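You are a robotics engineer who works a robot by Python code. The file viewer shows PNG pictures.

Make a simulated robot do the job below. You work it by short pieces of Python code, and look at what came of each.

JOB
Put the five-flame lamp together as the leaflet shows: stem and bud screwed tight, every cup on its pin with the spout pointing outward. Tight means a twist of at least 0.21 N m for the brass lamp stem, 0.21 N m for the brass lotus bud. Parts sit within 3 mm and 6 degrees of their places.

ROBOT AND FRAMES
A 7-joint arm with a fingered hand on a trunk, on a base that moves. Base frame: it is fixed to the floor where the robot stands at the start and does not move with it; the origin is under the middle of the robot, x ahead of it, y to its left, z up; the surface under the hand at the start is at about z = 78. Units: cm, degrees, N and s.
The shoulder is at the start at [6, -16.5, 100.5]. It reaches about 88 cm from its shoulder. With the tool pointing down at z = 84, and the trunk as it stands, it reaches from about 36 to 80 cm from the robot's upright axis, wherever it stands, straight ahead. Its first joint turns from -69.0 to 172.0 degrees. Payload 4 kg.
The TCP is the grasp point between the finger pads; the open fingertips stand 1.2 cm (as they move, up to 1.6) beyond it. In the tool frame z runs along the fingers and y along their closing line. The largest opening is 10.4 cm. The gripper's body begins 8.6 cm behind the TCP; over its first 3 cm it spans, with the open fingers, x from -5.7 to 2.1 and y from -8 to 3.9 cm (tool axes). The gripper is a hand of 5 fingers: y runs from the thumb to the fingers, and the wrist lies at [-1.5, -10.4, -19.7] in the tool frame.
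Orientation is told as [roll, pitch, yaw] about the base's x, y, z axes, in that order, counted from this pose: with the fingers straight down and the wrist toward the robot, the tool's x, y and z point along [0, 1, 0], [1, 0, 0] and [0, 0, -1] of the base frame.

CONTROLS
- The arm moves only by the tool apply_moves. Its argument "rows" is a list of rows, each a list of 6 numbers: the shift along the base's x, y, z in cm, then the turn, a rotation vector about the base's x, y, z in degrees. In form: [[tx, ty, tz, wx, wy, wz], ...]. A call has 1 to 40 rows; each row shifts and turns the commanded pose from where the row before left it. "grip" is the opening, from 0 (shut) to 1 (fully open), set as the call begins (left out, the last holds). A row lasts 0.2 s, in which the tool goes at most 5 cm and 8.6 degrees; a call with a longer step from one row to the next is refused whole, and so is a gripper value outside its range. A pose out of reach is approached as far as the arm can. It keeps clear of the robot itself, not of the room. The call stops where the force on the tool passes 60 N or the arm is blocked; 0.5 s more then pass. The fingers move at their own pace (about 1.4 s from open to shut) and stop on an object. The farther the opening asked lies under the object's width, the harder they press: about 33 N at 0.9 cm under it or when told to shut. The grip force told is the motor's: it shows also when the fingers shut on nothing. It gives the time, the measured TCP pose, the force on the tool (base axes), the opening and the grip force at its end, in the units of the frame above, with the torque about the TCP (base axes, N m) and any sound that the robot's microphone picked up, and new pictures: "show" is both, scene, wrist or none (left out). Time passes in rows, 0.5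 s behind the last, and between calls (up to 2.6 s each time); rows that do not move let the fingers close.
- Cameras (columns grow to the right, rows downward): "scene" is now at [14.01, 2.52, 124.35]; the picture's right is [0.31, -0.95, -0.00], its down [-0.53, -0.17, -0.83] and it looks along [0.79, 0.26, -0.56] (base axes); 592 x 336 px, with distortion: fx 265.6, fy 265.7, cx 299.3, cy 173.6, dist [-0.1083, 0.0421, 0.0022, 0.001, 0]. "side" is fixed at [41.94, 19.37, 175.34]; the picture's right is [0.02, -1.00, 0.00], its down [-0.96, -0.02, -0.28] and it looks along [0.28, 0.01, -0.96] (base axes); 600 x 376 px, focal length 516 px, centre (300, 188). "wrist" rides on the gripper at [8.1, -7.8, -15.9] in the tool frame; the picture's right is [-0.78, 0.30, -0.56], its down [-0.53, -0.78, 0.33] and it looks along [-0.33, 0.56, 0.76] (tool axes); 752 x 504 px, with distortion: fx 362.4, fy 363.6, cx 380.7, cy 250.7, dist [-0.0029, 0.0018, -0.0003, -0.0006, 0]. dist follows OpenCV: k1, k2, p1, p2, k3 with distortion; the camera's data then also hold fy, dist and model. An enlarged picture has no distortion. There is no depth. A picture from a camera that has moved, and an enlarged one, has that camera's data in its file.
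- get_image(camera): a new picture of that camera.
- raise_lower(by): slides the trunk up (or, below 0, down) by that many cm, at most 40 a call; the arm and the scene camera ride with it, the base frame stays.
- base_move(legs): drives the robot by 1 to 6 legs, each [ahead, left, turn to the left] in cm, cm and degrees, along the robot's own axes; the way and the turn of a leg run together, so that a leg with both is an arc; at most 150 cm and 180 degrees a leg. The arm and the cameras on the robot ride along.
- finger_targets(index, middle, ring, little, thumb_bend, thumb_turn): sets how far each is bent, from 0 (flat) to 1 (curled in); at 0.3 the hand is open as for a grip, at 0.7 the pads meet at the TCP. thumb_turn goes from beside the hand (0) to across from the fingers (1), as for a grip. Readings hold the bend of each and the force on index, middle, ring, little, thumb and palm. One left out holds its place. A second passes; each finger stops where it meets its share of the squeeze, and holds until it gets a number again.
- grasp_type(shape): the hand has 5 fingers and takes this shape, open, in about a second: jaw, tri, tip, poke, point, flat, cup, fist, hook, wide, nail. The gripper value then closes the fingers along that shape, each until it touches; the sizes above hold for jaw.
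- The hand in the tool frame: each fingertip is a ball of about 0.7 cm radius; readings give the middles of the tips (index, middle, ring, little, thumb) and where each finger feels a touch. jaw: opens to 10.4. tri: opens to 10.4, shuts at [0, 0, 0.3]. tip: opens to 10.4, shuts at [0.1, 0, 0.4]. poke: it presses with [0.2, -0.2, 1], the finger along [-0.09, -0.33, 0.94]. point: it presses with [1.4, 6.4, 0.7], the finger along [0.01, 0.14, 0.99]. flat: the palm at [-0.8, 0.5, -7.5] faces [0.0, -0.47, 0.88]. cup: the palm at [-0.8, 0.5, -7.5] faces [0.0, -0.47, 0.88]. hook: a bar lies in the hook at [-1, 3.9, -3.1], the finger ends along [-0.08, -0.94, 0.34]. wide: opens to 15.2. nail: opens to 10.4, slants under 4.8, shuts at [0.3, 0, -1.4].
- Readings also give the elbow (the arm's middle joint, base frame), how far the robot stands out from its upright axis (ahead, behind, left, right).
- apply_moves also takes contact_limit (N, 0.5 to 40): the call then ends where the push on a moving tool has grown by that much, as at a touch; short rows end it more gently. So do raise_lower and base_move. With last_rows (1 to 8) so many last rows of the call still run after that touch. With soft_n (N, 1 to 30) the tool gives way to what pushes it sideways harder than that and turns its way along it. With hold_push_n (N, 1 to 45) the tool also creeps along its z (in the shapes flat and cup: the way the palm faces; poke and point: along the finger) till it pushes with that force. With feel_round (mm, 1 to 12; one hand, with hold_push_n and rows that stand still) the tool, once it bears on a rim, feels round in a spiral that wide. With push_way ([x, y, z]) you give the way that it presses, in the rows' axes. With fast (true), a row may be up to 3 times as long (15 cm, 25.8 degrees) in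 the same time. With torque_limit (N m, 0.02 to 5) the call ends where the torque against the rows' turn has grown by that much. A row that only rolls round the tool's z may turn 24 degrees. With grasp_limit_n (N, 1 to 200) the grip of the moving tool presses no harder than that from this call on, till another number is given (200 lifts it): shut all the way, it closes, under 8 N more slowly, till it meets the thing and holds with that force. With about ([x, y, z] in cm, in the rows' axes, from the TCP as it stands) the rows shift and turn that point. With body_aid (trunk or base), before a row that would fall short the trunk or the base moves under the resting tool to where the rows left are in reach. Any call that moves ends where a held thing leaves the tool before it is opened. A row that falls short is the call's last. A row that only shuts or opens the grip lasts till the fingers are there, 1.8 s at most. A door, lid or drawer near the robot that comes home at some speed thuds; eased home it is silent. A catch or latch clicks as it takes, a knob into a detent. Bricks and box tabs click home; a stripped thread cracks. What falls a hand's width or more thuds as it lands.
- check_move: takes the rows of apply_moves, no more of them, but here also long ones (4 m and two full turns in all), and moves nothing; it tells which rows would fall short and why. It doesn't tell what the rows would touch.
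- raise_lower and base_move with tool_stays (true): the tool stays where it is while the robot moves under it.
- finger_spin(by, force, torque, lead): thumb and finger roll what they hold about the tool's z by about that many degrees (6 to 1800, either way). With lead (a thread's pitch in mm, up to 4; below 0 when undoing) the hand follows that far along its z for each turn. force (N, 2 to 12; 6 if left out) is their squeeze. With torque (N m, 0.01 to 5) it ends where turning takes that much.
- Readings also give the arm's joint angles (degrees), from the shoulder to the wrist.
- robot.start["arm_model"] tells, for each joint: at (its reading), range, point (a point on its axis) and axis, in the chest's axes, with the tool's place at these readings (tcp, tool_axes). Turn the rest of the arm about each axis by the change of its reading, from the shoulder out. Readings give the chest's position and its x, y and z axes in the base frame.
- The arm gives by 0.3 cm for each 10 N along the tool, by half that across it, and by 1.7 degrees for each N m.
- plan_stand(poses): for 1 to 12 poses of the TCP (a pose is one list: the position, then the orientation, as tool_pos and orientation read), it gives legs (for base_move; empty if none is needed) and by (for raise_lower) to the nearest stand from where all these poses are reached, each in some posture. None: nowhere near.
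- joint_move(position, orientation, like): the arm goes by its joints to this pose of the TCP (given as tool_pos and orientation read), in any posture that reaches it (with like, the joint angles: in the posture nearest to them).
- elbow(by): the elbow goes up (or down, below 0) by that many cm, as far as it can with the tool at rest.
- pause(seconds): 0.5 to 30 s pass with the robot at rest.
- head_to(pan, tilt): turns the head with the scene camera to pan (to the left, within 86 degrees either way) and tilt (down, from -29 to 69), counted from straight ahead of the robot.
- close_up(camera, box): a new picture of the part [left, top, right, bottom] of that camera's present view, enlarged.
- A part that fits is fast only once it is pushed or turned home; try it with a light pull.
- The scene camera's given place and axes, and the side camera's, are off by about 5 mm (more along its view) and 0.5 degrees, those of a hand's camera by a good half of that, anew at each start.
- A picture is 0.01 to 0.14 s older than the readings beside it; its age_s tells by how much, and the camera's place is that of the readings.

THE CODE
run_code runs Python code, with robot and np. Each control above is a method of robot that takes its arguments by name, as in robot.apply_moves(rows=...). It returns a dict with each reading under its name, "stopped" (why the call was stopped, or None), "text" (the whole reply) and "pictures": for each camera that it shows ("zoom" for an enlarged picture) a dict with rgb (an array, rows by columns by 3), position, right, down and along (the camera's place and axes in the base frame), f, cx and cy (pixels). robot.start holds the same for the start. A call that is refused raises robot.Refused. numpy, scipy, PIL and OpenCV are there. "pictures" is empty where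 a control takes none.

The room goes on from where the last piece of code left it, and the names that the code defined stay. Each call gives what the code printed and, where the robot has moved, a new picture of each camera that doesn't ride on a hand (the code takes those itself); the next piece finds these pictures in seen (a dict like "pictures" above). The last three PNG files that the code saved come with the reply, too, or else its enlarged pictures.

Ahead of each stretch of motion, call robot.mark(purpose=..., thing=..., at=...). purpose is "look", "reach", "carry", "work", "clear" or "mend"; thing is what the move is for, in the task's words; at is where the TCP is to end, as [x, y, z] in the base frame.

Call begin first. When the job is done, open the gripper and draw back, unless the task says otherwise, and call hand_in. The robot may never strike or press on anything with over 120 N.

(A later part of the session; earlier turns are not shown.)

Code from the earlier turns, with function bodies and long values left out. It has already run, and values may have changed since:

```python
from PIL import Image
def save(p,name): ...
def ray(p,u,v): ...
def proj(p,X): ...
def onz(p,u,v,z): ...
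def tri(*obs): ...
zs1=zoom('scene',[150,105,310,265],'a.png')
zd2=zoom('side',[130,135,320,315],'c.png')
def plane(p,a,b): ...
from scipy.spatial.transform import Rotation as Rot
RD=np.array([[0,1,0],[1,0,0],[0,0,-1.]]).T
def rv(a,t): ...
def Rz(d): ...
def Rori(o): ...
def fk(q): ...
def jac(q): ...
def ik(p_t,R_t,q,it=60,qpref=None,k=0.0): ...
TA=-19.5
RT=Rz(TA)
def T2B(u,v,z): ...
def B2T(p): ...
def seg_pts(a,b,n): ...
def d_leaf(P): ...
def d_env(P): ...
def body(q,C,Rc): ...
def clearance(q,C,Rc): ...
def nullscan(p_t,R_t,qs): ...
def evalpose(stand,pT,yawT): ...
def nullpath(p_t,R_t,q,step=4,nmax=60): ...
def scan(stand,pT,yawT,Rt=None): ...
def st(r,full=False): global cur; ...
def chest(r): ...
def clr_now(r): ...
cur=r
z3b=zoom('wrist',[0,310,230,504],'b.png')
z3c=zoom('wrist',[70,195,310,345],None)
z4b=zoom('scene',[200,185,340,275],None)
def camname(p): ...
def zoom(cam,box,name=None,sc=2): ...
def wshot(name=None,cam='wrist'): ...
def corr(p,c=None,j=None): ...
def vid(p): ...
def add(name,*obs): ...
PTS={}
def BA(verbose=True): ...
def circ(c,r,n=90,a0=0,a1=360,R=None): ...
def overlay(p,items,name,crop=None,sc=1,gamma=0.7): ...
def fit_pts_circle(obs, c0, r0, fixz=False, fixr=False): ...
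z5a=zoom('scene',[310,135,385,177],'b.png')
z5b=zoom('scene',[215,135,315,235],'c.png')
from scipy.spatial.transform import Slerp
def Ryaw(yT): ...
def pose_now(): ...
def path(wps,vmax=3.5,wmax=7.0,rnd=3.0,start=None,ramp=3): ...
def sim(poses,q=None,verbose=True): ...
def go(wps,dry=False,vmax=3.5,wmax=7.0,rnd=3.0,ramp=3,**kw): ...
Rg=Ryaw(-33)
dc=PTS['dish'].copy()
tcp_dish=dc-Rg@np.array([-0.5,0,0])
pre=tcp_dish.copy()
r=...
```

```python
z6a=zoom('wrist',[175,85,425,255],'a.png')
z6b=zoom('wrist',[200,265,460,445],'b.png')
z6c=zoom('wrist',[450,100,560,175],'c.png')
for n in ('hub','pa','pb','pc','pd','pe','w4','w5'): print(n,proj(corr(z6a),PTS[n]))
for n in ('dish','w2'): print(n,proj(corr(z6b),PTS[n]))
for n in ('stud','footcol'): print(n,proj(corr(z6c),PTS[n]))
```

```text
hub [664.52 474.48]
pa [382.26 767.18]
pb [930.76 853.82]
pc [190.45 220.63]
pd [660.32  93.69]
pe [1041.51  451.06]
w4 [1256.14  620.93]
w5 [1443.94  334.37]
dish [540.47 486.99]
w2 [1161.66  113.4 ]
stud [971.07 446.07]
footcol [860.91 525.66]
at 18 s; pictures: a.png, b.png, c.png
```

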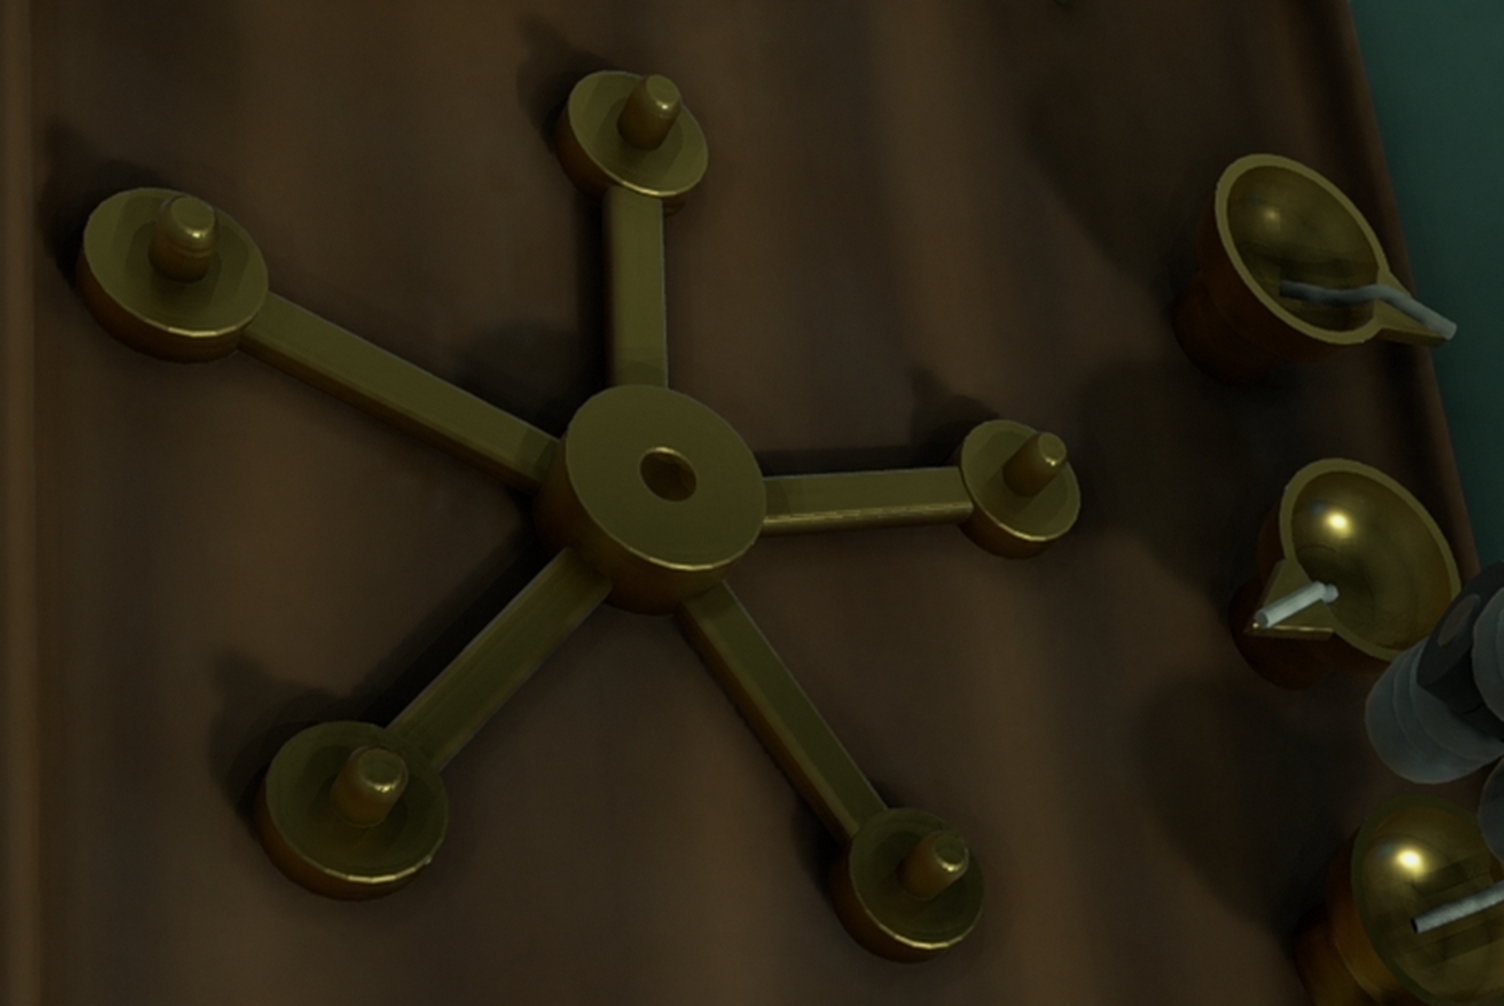

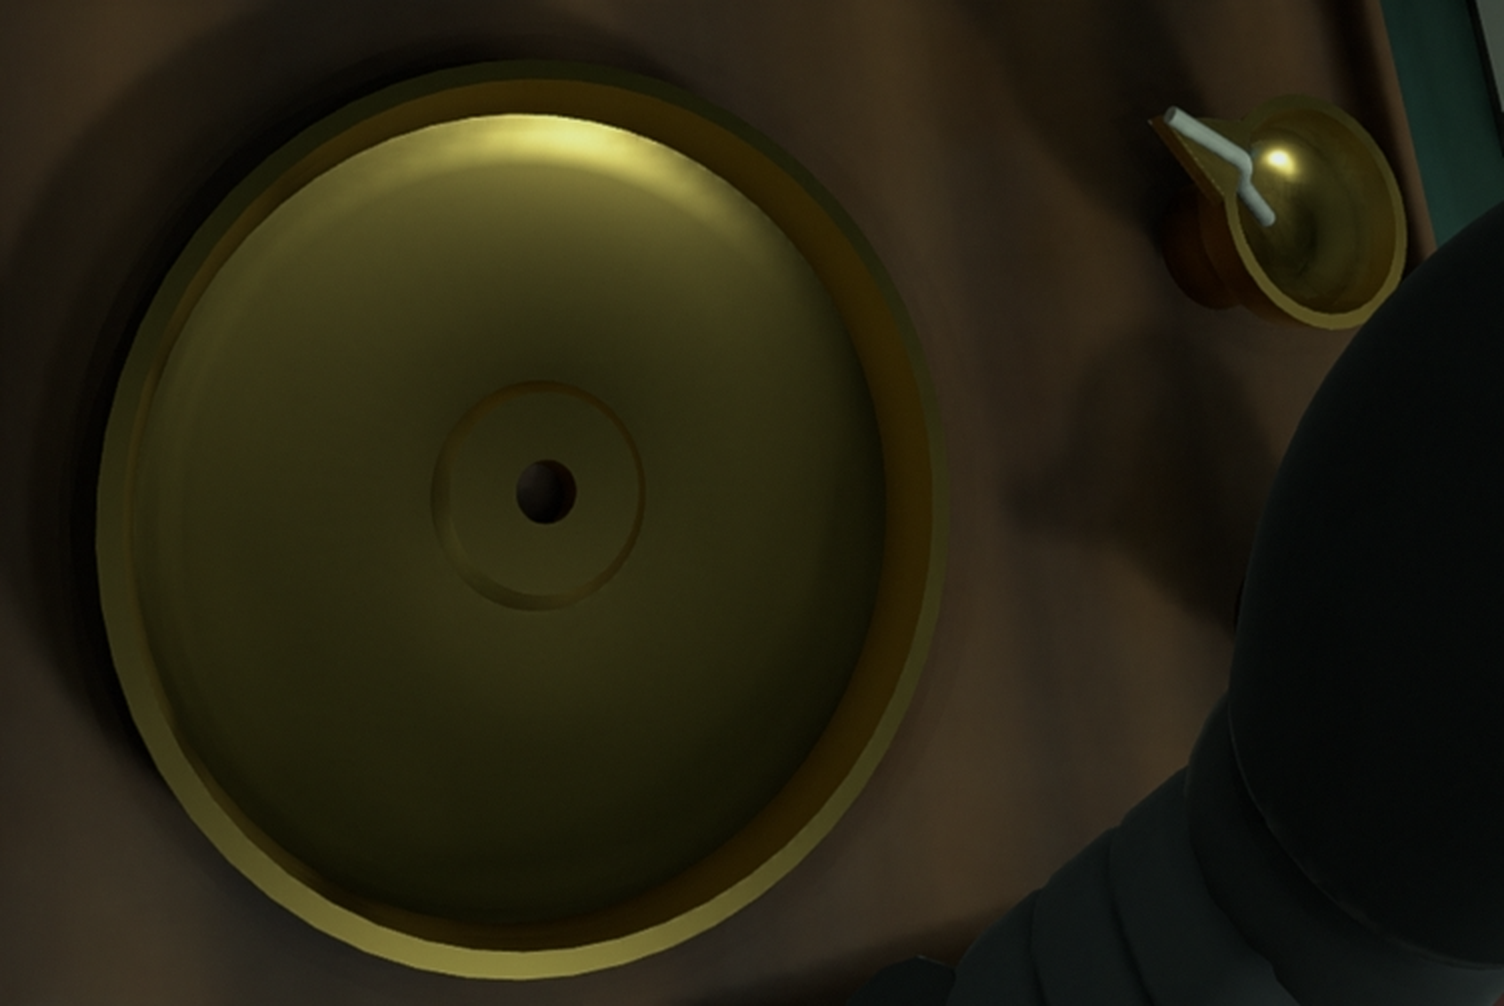

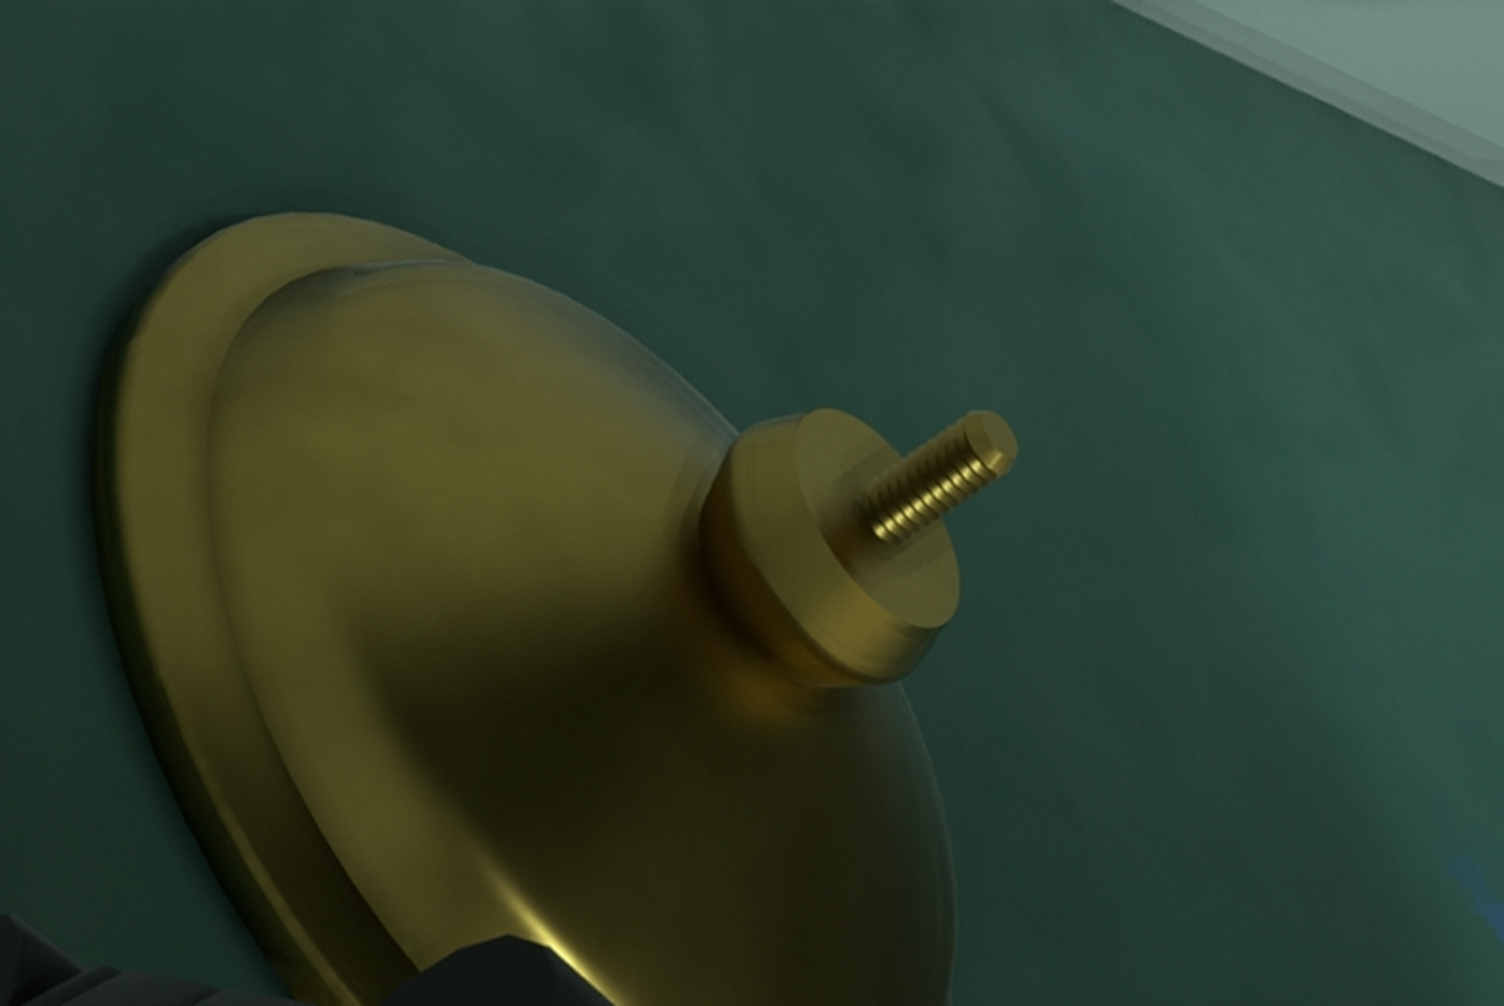

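```python
add('hub',(z6a,668,473)); add('pa',(z6a,380,768)); add('pb',(z6a,947,853)); add('pc',(z6a,191,215)); add('pd',(z6a,660,91)); add('pe',(z6a,1048,447)); add('w4',(z6a,1261,621)); add('w5',(z6a,1450,330))
add('dish',(z6b,546,491)); add('w2',(z6b,1170,113)); add('stud',(z6c,992,438)); add('footcol',(z6c,878,518))
BA()
x,e=fit_pts_circle([(z6b,[(96,530),(530,60),(948,520),(520,980),(210,215),(835,190),(818,850),(200,838)]),(z3b,[(360,66),(674,320),(160,739)]),(z4b,[(196,345),(420,122),(619,275),(380,513)])],PTS['dish']+[0,0,1],6.1); print('dish rim',x,B2T(x[:3]),e); DISH=x
print('hole dia',np.linalg.norm(onz(corr(z6b),516,491,PTS['dish'][2])-onz(corr(z6b),577,491,PTS['dish'][2])))
print('hub hole dia',np.linalg.norm(onz(corr(z3c),574,423,PTS['hub'][2])-onz(corr(z3c),625,423,PTS['hub'][2])))
print('stud dia',np.linalg.norm(onz(corr(z5a),621,250,83.8)-onz(corr(z5a),659,256,83.8)))
```

```text
wrist [ 0.   -0.37  0.46 -0.04 -0.02 -0.07] +- [0.18 0.14 0.2  0.11 0.12 0.1 ]
scene [ 0.13 -0.42 -0.68  0.14  0.2   0.01] +- [0.19 0.24 0.23 0.16 0.13 0.1 ]
side [ 0.04 -0.11 -0.02 -0.24  0.24  0.05] +- [0.26 0.27 0.27 0.16 0.16 0.1 ]
  budtip [85.43 29.61 85.24] T [70.64 56.43 85.24] +- [0.11 0.09 0.28] res [0.2, 0.6, 1.1, 0.1]
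    dish [57.28 42.74 79.35] T [39.73 59.4  79.35] +- [0.09 0.11 0.24] res [1.3, 0.9, 0.9, 1.1, 0.8]
 footcol [69.93 -0.13 83.23] T [65.97 23.22 83.23] +- [0.07 0.09 0.26] res [1.0, 0.2, 0.9, 0.3, 0.9, 0.2]
     hub [72.64 36.63 80.44] T [56.25 58.78 80.44] +- [0.07 0.1  0.24] res [0.5, 0.5, 0.6, 0.6, 0.1]
  leafTL [ 56.73  18.9  104.72] T [ 47.17  36.75 104.72] +- [0.08 0.11 0.25] res [0.2, 0.4, 0.1]
      pa [68.96 42.83 80.72] T [50.71 63.39 80.72] +- [0.08 0.1  0.24] res [0.8, 0.6, 1.3, 2.9, 1.2, 0.5]
      pb [65.62 35.08 80.61] T [50.15 54.98 80.61] +- [0.07 0.1  0.24] res [2.8, 0.9, 1.8, 2.2, 0.9, 1.9]
      pc [77.39 42.01 80.63] T [58.93 65.44 80.63] +- [0.08 0.09 0.24] res [0.7, 1.4, 2.0, 1.1, 1.0, 1.5]
      pd [79.22 33.76 80.62] T [63.41 58.27 80.62] +- [0.07 0.09 0.24] res [1.1, 1.8, 0.7, 1.9, 0.5]
      pe [71.96 29.48 80.62] T [57.99 51.8  80.62] +- [0.07 0.1  0.25] res [2.4, 1.8, 1.7, 0.6]
     peg [82.71 22.03 79.99] T [70.61 48.38 79.99] +- [0.11 0.1  0.29] res [1.2, 1.3, 1.2, 1.0]
 stemcol [87.25 34.73 91.3 ] T [70.65 61.86 91.3 ] +- [0.12 0.08 0.27] res [0.7, 0.5, 0.4]
 stemtip [87.27 34.74 93.9 ] T [70.67 61.88 93.9 ] +- [0.11 0.08 0.26] res [0.5, 0.4, 0.3, 0.9, 1.0]
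    stud [69.96 -0.12 84.73] T [65.99 23.24 84.73] +- [0.07 0.09 0.26] res [1.5, 1.1, 0.3, 1.9, 1.1, 0.8]
      w1 [49.57 34.83 81.96] T [35.1  49.38 81.96] +- [0.09 0.11 0.24] res [0.6, 1.2, 0.6, 0.4]
      w2 [58.05 31.35 82.  ] T [44.26 48.93 82.  ] +- [0.08 0.11 0.24] res [1.1, 0.7, 1.0, 1.7, 1.8, 0.7]
      w3 [61.51 23.3  81.9 ] T [50.2 42.5 81.9] +- [0.09 0.12 0.34] res [1.2, 1.3, 1.4]
      w4 [67.57 27.95 81.93] T [54.36 48.9  81.93] +- [0.07 0.1  0.25] res [0.3, 0.9, 1.1, 0.7]
      w5 [72.41 19.57 81.94] T [61.72 42.62 81.94] +- [0.07 0.1  0.25] res [0.8, 1.0, 1.2, 0.1, 0.8]
jit [0.01 0.01 0.01 0.02 0.03 0.01]
dish rim [57.25 42.76 80.42  6.08] [39.69 59.41 80.42] 0.03327405768569993
hole dia 0.9048422879248662
hub hole dia 0.8878450900950347
stud dia 0.8021828214045784
at 18 s; pictures: none, as the robot has not moved
```

```python
dc=PTS['dish'].copy(); tcp_dish=dc-Rg@np.array([-0.5,0,0]); tcp_dish[2]=79.7
r=go([(tcp_dish,Rg)],vmax=2.5)
z7=zoom('wrist',[200,150,560,400],'a.png')
print(r['fingertips'])
```

```text
t 19.7 stop None pos [57.59, 42.91, 79.83] T [39.96 59.67 79.83] ori [-0.1, 0.2, -52.6] F [0.4, -0.2, -0.2] M [-0.02, 0.0, -0.02] gap 13.58 gf 0.1
   q [63.3, 9.6, -117.3, 103.4, 31.9, -98.5, 143.2] elbowT [ 37.34  35.86 111.93] ff [0.0, 0.1, 0.0, 0.0, 0.0, 0.0] clr 7.3
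   extra {"joints allow a turn about the tool's z of": [50.0, -360.0]}
[[0.63, 7.36, -0.71], [-1.16, 7.49, -0.62], [-2.77, 7.65, -1.04], [-4.28, 6.93, -2.97], [0.01, -7.53, -0.84]]
at 20 s; pictures: scene, side, a.png
```

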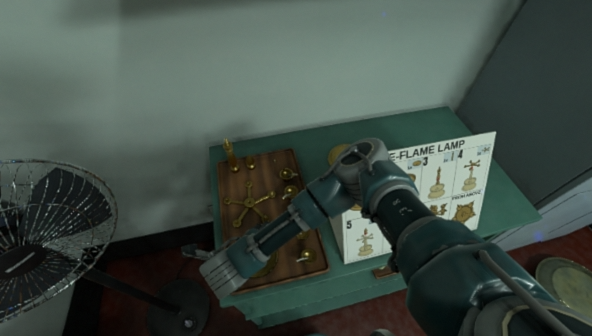

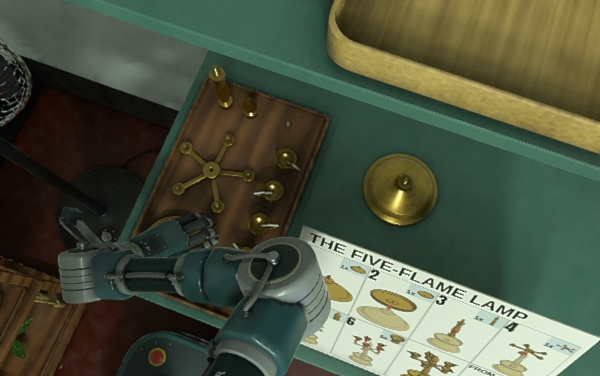

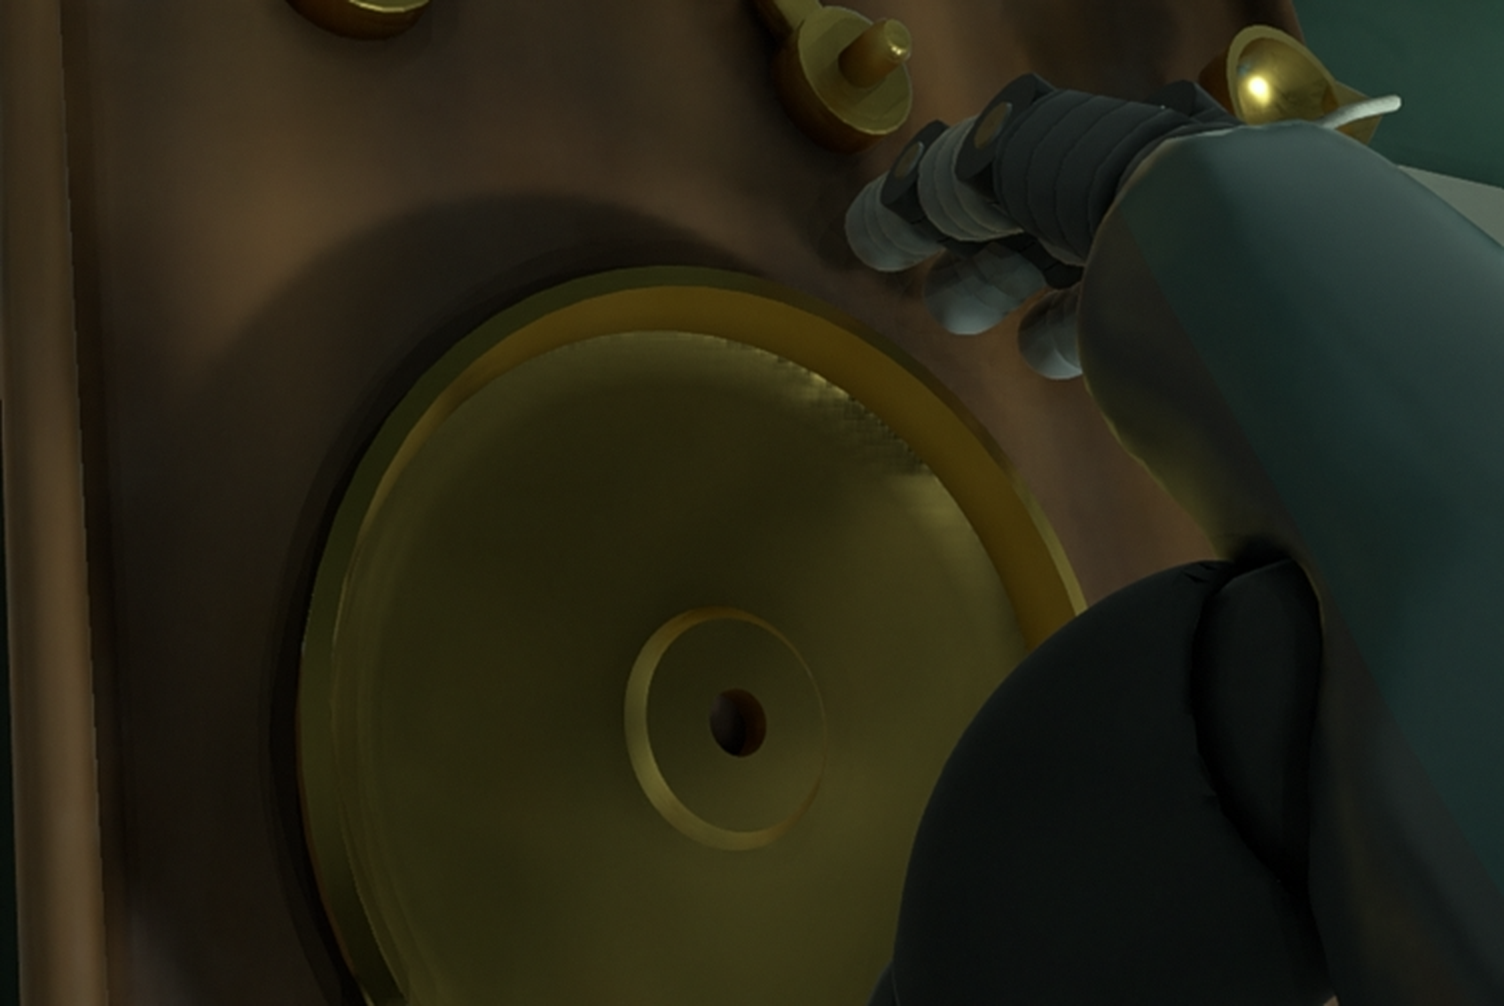

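```python
def tipsW(r=None):
    r=r or cur
    return np.array(r['tool_pos'])+np.array(r['fingertips'])@Rori(r['orientation']).T
def ball(p,c,r,n=24):
    q=corr(p); d=c-q['position']; d/=np.linalg.norm(d); a=np.cross(d,[0,0,1.]); a/=np.linalg.norm(a); b=np.cross(d,a)
    t=np.linspace(0,2*np.pi,n,endpoint=False); return c+r*(np.cos(t)[:,None]*a+np.sin(t)[:,None]*b)
print(proj(corr(z7),PTS['dish']),proj(corr(z7),PTS['pb']),proj(corr(z7),PTS['w3']))
add('dish',(z7,738,722)); add('pb',(z7,897,38)); add('w3',(z7,1399,103))
BA(False); print(PTS['dish'],PTS['stud'])
im=overlay(z7,[ball(z7,t,0.7) for t in tipsW()[:3]],None,crop=(780,60,1180,420)); Image.fromarray(im).resize((1200,1080),Image.LANCZOS).save('a.png')
```

```text
[727.92 725.99] [885.5   39.08] [1385.11  106.85]
wrist [-0.03 -0.45  0.51 -0.08  0.06 -0.09] +- [0.19 0.13 0.19 0.1  0.11 0.09]
scene [ 0.06 -0.54 -0.59  0.1   0.27 -0.  ] +- [0.19 0.24 0.22 0.16 0.13 0.1 ]
side [-0.05 -0.21  0.05 -0.28  0.32  0.06] +- [0.26 0.27 0.26 0.16 0.15 0.1 ]
jit [0.03 0.01 0.02 0.02 0.03 0.01]
[57.33 42.67 79.45] [69.98 -0.14 84.79]
at 20 s; pictures: a.png
```

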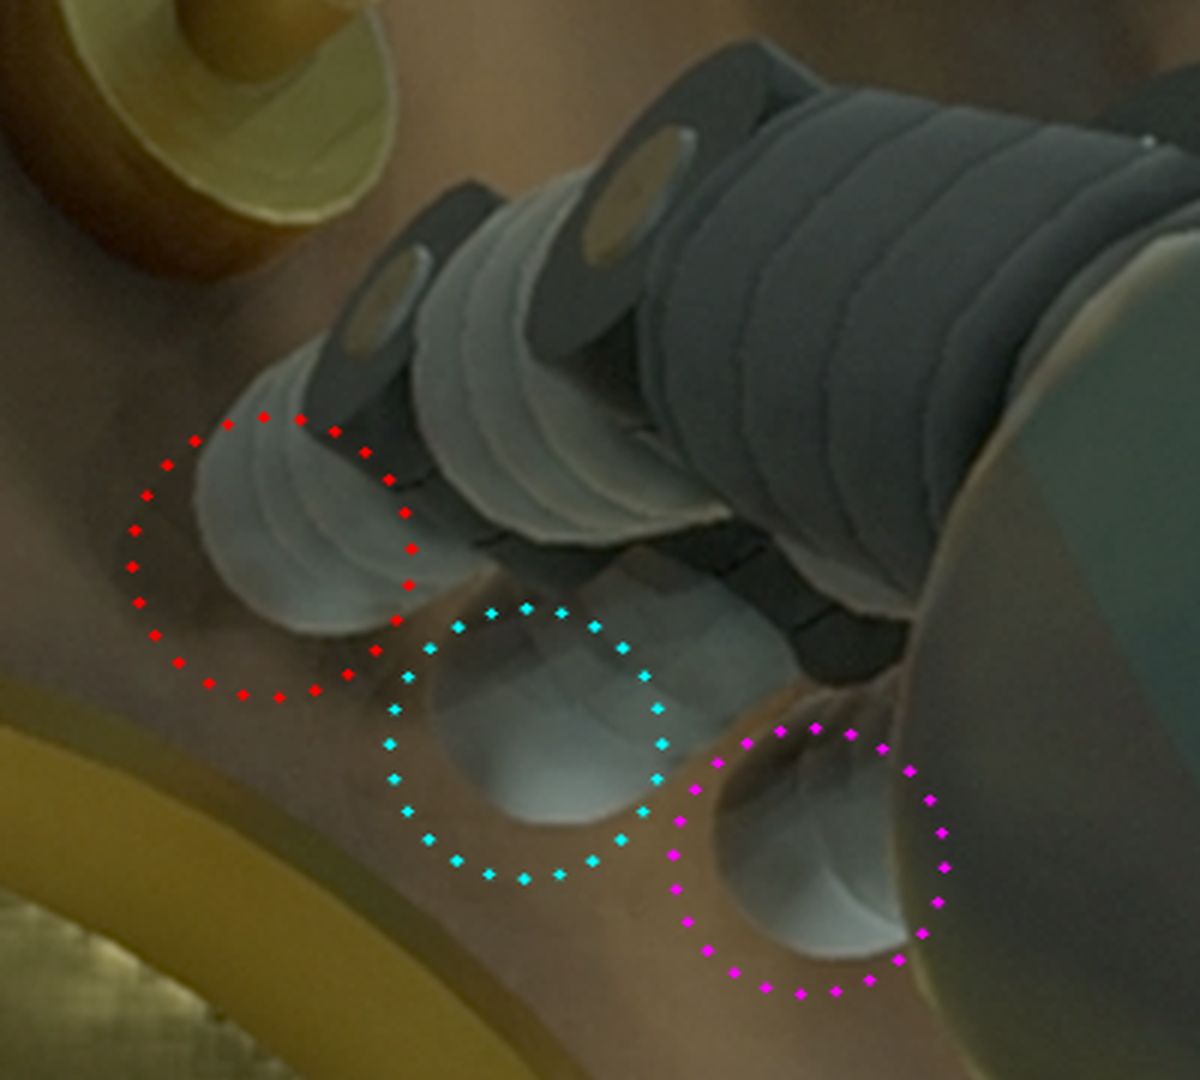

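```python
r=st(robot.apply_moves(rows=[[0,0,-0.1,0,0,0]]+[[0]*6]*3,grip=11.0/15.2,grasp_limit_n=20),True)
z8=zoom('wrist',[200,150,560,400],'a.png')
```

```text
time_s: 20.9
tool_pos: [57.6, 43.0, 79.69]
orientation: [0.0, 0.4, -52.6]
contact_force: [-0.1, -0.2, 3.5]
mean force: [-0.91, 0.38, 1.26]
moment: [0.18, 0.11, 0.01]
finger_gap: 11.45
gripper_force: 19.4
shape: wide
bend: [0.28, 0.28, 0.29, 0.31, 0.38, 0.97]
finger forces: [12.3, 5.3, 2.2, 0.0, 21.3, 0.0]
fingertips: [[0.54, 6.37, 0.0], [-1.05, 6.22, 0.2], [-2.75, 6.09, -0.05], [-4.34, 5.67, -1.87], [0.12, -6.45, -0.13]]
touch: [[0.53, 6.0, -0.46], [-0.94, 5.9, -0.16], [-2.67, 5.66, -0.37], -, [0.0, -5.82, -0.3]]
joint angles: [63.3, 9.8, -117.2, 103.5, 31.9, -98.1, 143.1]
elbow: [47.14, 21.26, 112.11]
joints allow a turn about the tool's z of: [50.0, -360.0]
trunk travel left (down, up): [-77.7, 13.3]
robot x, y, heading: [20.15, 52.13, -19.6]
stands out: [45.1, 24.0, 24.0, 27.1]
chest position: [20.37, 52.08, 128.17]
chest axes: [[0.9435, -0.3312, -0.0019], [0.3313, 0.9435, 0.0011], [0.0014, -0.0017, 1.0]]
head pan, tilt: [-14.0, 54.1]
at 21 s; pictures: scene, side, a.png
```

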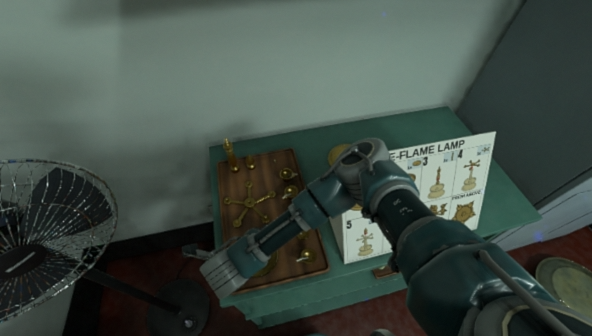

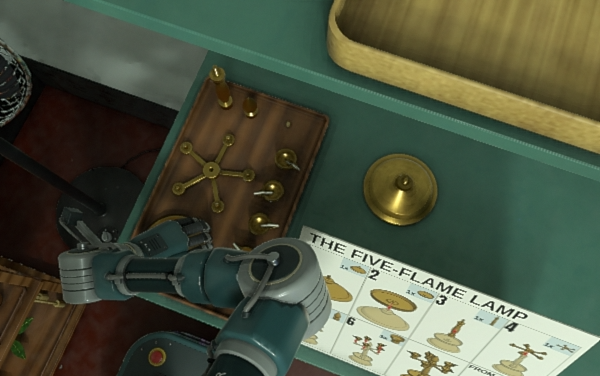

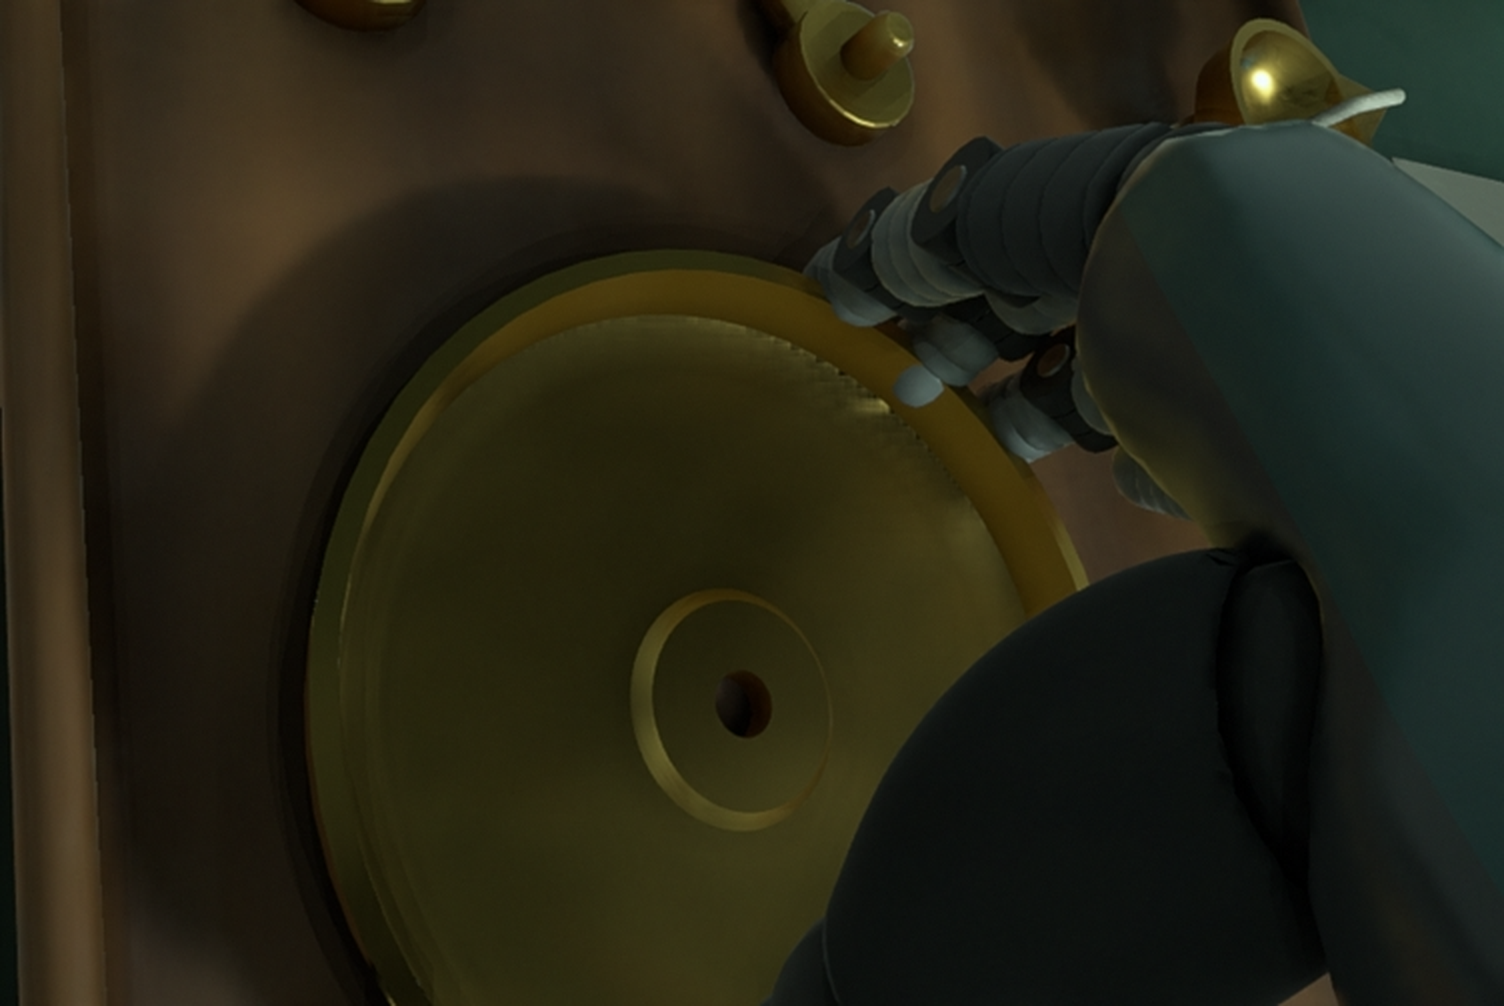

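```python
def toTool(X,r=None):
    r=r or cur
    return (np.array(X)-np.array(r['tool_pos']))@Rori(r['orientation'])
dish_t=toTool(onz(corr(z8),743,704,PTS['dish'][2])); print('dish hole in tool',dish_t)
for yw in (-60,-70,-80):
    Rf=Ryaw(yw)
    go([(T2B(40.5,59.3,88),Rg),(T2B(57,50,96),Ryaw(-50)),(T2B(65,35,95),Rf),(T2B(66,23.2,90),Rf),(T2B(66,23.2,83.6),Rf)],dry=True)
    s=scan((1.5,55.8,0,128.2),[66,23.2,83.6],yw)
    for a in s[::3]: print('   ',round(a[0],1),np.round(a[1]),a[2])
```

```text
dish hole in tool [-0.29  0.34  0.24]
21 rows; every row is in reach
sim ok True clr [ 7.6  8.   8.9  9.9 10.4 10.6 10.8  9.8  9.3  8.5  7.7  7.7  8.2  8.8  8.3  7.3  6.4  5.1  3.   1.3  0.6] q [  72.   38. -104.   64.   47.  -66.  107.] elbow [ 33.95  20.08 119.05]
    3.4 [  89.   29. -143.   65.   69.  -51.  120.] [ 38.3   24.19 126.26]
    2.2 [  82.   35. -126.   65.   58.  -58.  115.] [ 36.42  21.51 123.25]
    0.9 [  74.   38. -108.   65.   48.  -65.  109.] [ 34.54  19.97 119.87]
    -0.4 [ 64.  39. -90.  65.  39. -70. 103.] [ 32.76  19.46 116.35]
    -1.6 [ 55.  38. -72.  65.  29. -75.  96.] [ 31.11  19.92 112.78]
    -2.8 [ 46.  35. -55.  65.  19. -78.  89.] [ 29.63  21.39 109.24]
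    -3.4 [ 39.  29. -38.  65.   7. -80.  80.] [ 28.42  23.95 105.93]
    -3.6 [ 35.  22. -21.  65.  -5. -80.  71.] [ 27.66  27.57 103.17]
    -3.9 [ 32.  13.  -6.  65. -18. -78.  61.] [ 27.48  32.04 101.36]
    -4.2 [ 33.   4.   9.  65. -30. -74.  52.] [ 27.98  36.94 100.82]
    -4.5 [ 35.  -5.  24.  65. -43. -68.  44.] [ 29.13  41.71 101.66]
    -4.6 [ 40. -13.  40.  65. -54. -61.  37.] [ 30.8   45.82 103.77]
    -3.2 [ 47. -19.  57.  65. -65. -53.  31.] [ 32.76  48.86 106.84]
    -1.5 [ 55. -22.  73.  65. -76. -45.  27.] [ 34.81  50.68 110.49]
21 rows; every row is in reach
sim ok True clr [ 7.6  8.   8.9  9.9 10.4 10.6 10.8  9.8  9.3  8.6  7.8  7.8  8.6  9.1  8.6  7.7  6.7  5.4  3.5  2.   1.2] q [  71.   35. -103.   59.   49.  -72.  113.] elbow [ 34.87  21.69 118.46]
    3.9 [  87.   27. -141.   61.   74.  -56.  122.] [ 38.82  25.43 125.36]
    2.8 [  81.   32. -124.   61.   63.  -64.  119.] [ 37.16  22.97 122.51]
    1.6 [  73.   35. -107.   61.   51.  -71.  114.] [ 35.45  21.54 119.28]
    -0.1 [ 64.  36. -89.  61.  40. -76. 109.] [ 33.8   21.11 115.89]
    -1.7 [ 56.  35. -71.  61.  29. -80. 102.] [ 32.27  21.64 112.48]
    -3.3 [ 48.  31. -54.  61.  17. -83.  95.] [ 30.91  23.14 109.16]
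    -4.5 [ 42.  26. -37.  61.   5. -85.  87.] [ 29.82  25.64 106.14]
    -4.8 [ 37.  19. -21.  61.  -9. -85.  79.] [ 29.13  29.07 103.71]
    -4.9 [ 35.  11.  -6.  60. -22. -82.  70.] [ 28.98  33.23 102.2 ]
    -4.7 [ 36.   2.  10.  60. -36. -78.  62.] [ 29.42  37.72 101.86]
    -4.5 [ 38.  -6.  25.  60. -49. -72.  55.] [ 30.42  42.07 102.77]
    -4.0 [ 43. -13.  41.  60. -62. -64.  50.] [ 31.87  45.79 104.81]
    -2.4 [ 49. -18.  57.  60. -75. -56.  46.] [ 33.59  48.53 107.7 ]
    -0.7 [ 57. -21.  74.  60. -87. -48.  44.] [ 35.39  50.15 111.07]
    0.8 [  65.  -22.   90.   60. -101.  -40.   45.] [ 37.11  50.66 114.58]
    2.2 [  72.  -22.  105.   60. -116.  -33.   49.] [ 38.59  50.21 117.87]
    3.1 [  78.  -19.  118.   60. -133.  -28.   56.] [ 39.76  49.1  120.67]
    3.8 [  83.  -16.  129.   60. -151.  -25.   66.] [ 40.6   47.64 122.87]
21 rows; every row is in reach
sim ok True clr [ 7.6  8.   8.9  9.9 10.4 10.6 10.8  9.8  9.3  8.6  7.8  7.8  8.7  9.4  9.   8.1  7.2  5.9  3.9  2.2  1.4] q [  70.   32. -101.   53.   52.  -77.  117.] elbow [ 35.78  23.53 117.83]
    4.9 [  87.   22. -145.   55.   85.  -60.  125.] [ 39.71  27.65 124.96]
    3.8 [  81.   28. -128.   55.   71.  -67.  123.] [ 38.31  25.19 122.52]
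    2.4 [  74.   31. -111.   55.   58.  -74.  120.] [ 36.81  23.63 119.62]
    0.8 [ 67.  32. -93.  55.  46. -79. 116.] [ 35.32  23.   116.49]
    -0.7 [ 59.  32. -76.  55.  34. -84. 110.] [ 33.91  23.29 113.32]
    -2.1 [ 52.  29. -58.  55.  21. -87. 104.] [ 32.65  24.48 110.25]
    -3.3 [ 46.  25. -42.  55.   7. -89.  97.] [ 31.61  26.57 107.45]
    -3.9 [ 42.  19. -25.  55.  -7. -89.  89.] [ 30.92  29.5  105.18]
    -3.8 [ 39.  11. -10.  55. -21. -87.  81.] [ 30.65  33.08 103.68]
    -3.6 [ 39.   4.   6.  55. -36. -83.  74.] [ 30.87  37.04 103.17]
    -3.5 [ 41.  -4.  21.  55. -50. -77.  68.] [ 31.59  40.96 103.76]
    -3.0 [ 44. -10.  37.  55. -64. -71.  64.] [ 32.74  44.43 105.4 ]
    -1.7 [ 50. -16.  53.  55. -78. -63.  61.] [ 34.16  47.11 107.84]
    -0.2 [ 57. -19.  70.  55. -92. -56.  60.] [ 35.7   48.81 110.8 ]
    1.2 [  64.  -20.   86.   55. -106.  -48.   61.] [ 37.22  49.52 113.95]
    2.4 [  70.  -20.  101.   55. -122.  -42.   65.] [ 38.58  49.32 117.  ]
    3.5 [  76.  -18.  115.   55. -138.  -37.   72.] [ 39.73  48.41 119.74]
    4.4 [  81.  -15.  128.   55. -156.  -34.   80.] [ 40.61  46.98 122.05]
at 21 s; pictures: scene, side
```

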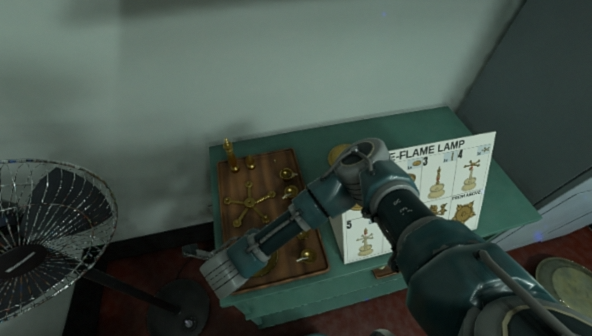

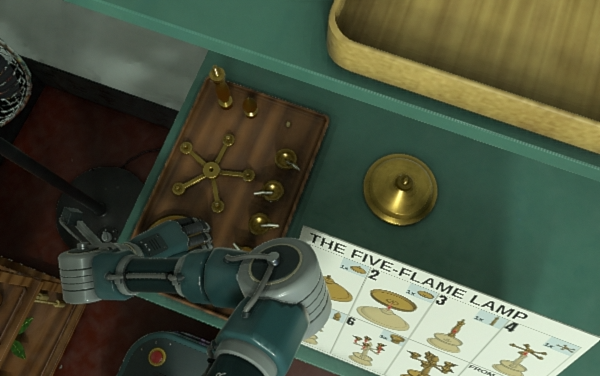

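```python
Rf=Ryaw(-80)
robot.mark(purpose='carry',thing='drip dish onto the foot',at=[70.0,-0.1,83.6])
p0,_=pose_now()
r=go([(p0+[0,0,6],Rg),(T2B(53,50,94),Ryaw(-58)),(T2B(60,35.3,93.8),Rf)],vmax=3.0,wmax=6)
print(r['fingertips'])
w9=wshot('a.png'); print(proj(corr(w9),PTS['stud']))
```

```text
t 22.6 stop stopped in row 6: the held thing left the tool; the commanded pose is now the measured one pos [59.48, 40.01, 87.68] T [42.71 57.57 87.68] ori [0.0, -0.4, -58.0] F [0.1, 0.2, 0.0] M [-0.01, -0.01, -0.02] gap 10.89 gf 0.1
   q [69.3, 14.8, -108.8, 111.1, 38.8, -106.0, 141.3] elbowT [ 38.69  32.56 115.93] ff [0.0, 0.0, 0.0, 0.0, 0.0, 0.1] clr 9.2
   extra {"joints allow a turn about the tool's z of": [40.0, -120.0], 'stopped in row 6': 'the held thing left the tool; the commanded pose is now the measured one'}
[[0.62, 6.0, 0.11], [-1.05, 6.23, 0.34], [-2.73, 6.19, -0.06], [-4.27, 6.0, -2.11], [0.02, -6.24, -0.04]]
[528.43 103.24]
at 23 s; pictures: scene, side, a.png
```

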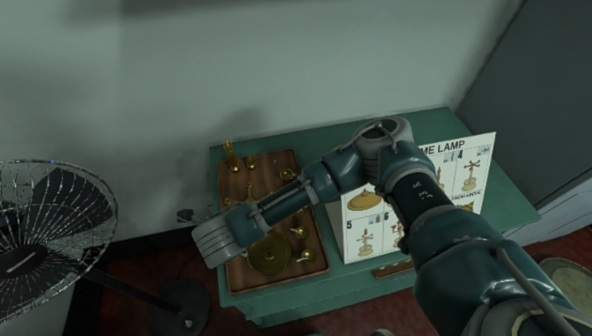

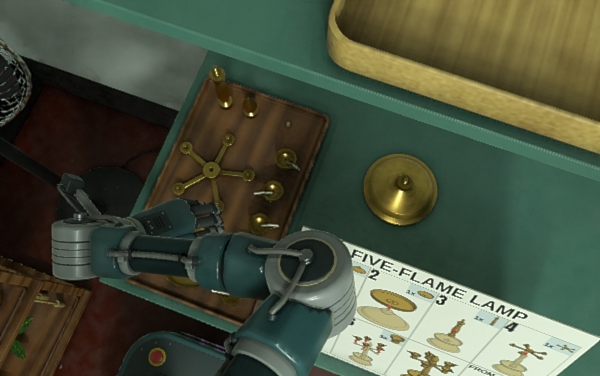

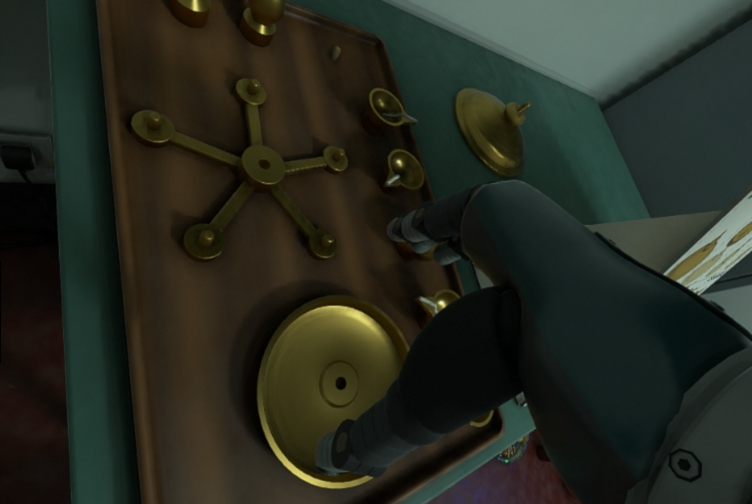

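```python
print(cur['text'])
z9=zoom('wrist',[240,280,520,500],'a.png')
z9s=zoom('scene',[220,205,335,290],'b.png')
for n in ('w1','w2'): print(n,proj(corr(z9),PTS[n]),proj(corr(z9s),PTS[n]))
```

```text
time_s: 22.6
tool_pos: [59.48, 40.01, 87.68]
orientation: [0.0, -0.4, -58.0]
contact_force: [0.1, 0.2, 0.0]
moment: [-0.01, -0.01, -0.02]
finger_gap: 10.89
gripper_force: 0.1
shape: wide
bend: [0.29, 0.28, 0.28, 0.27, 0.38, 0.97]
finger forces: [0.0, 0.0, 0.0, 0.0, 0.0, 0.1]
fingertips: [[0.62, 6.0, 0.11], [-1.05, 6.23, 0.34], [-2.73, 6.19, -0.06], [-4.27, 6.0, -2.11], [0.02, -6.24, -0.04]]
joint angles: [69.3, 14.8, -108.8, 111.1, 38.8, -106.0, 141.3]
elbow: [47.34, 17.78, 115.93]
joints allow a turn about the tool's z of: [40.0, -120.0]
trunk travel left (down, up): [-77.8, 13.2]
robot x, y, heading: [20.15, 52.13, -19.6]
stands out: [47.3, 24.0, 24.0, 29.8]
chest position: [20.41, 52.1, 128.31]
chest axes: [[0.9436, -0.3312, -0.0021], [0.3312, 0.9436, 0.0006], [0.0018, -0.0013, 1.0]]
head pan, tilt: [-14.0, 54.1]
stopped in row 6: the held thing left the tool; the commanded pose is now the measured one
w1 [1067.99  645.26] [743.25 433.61]
w2 [929.34  81.73] [695.65 182.96]
at 23 s; pictures: a.png, b.png
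```

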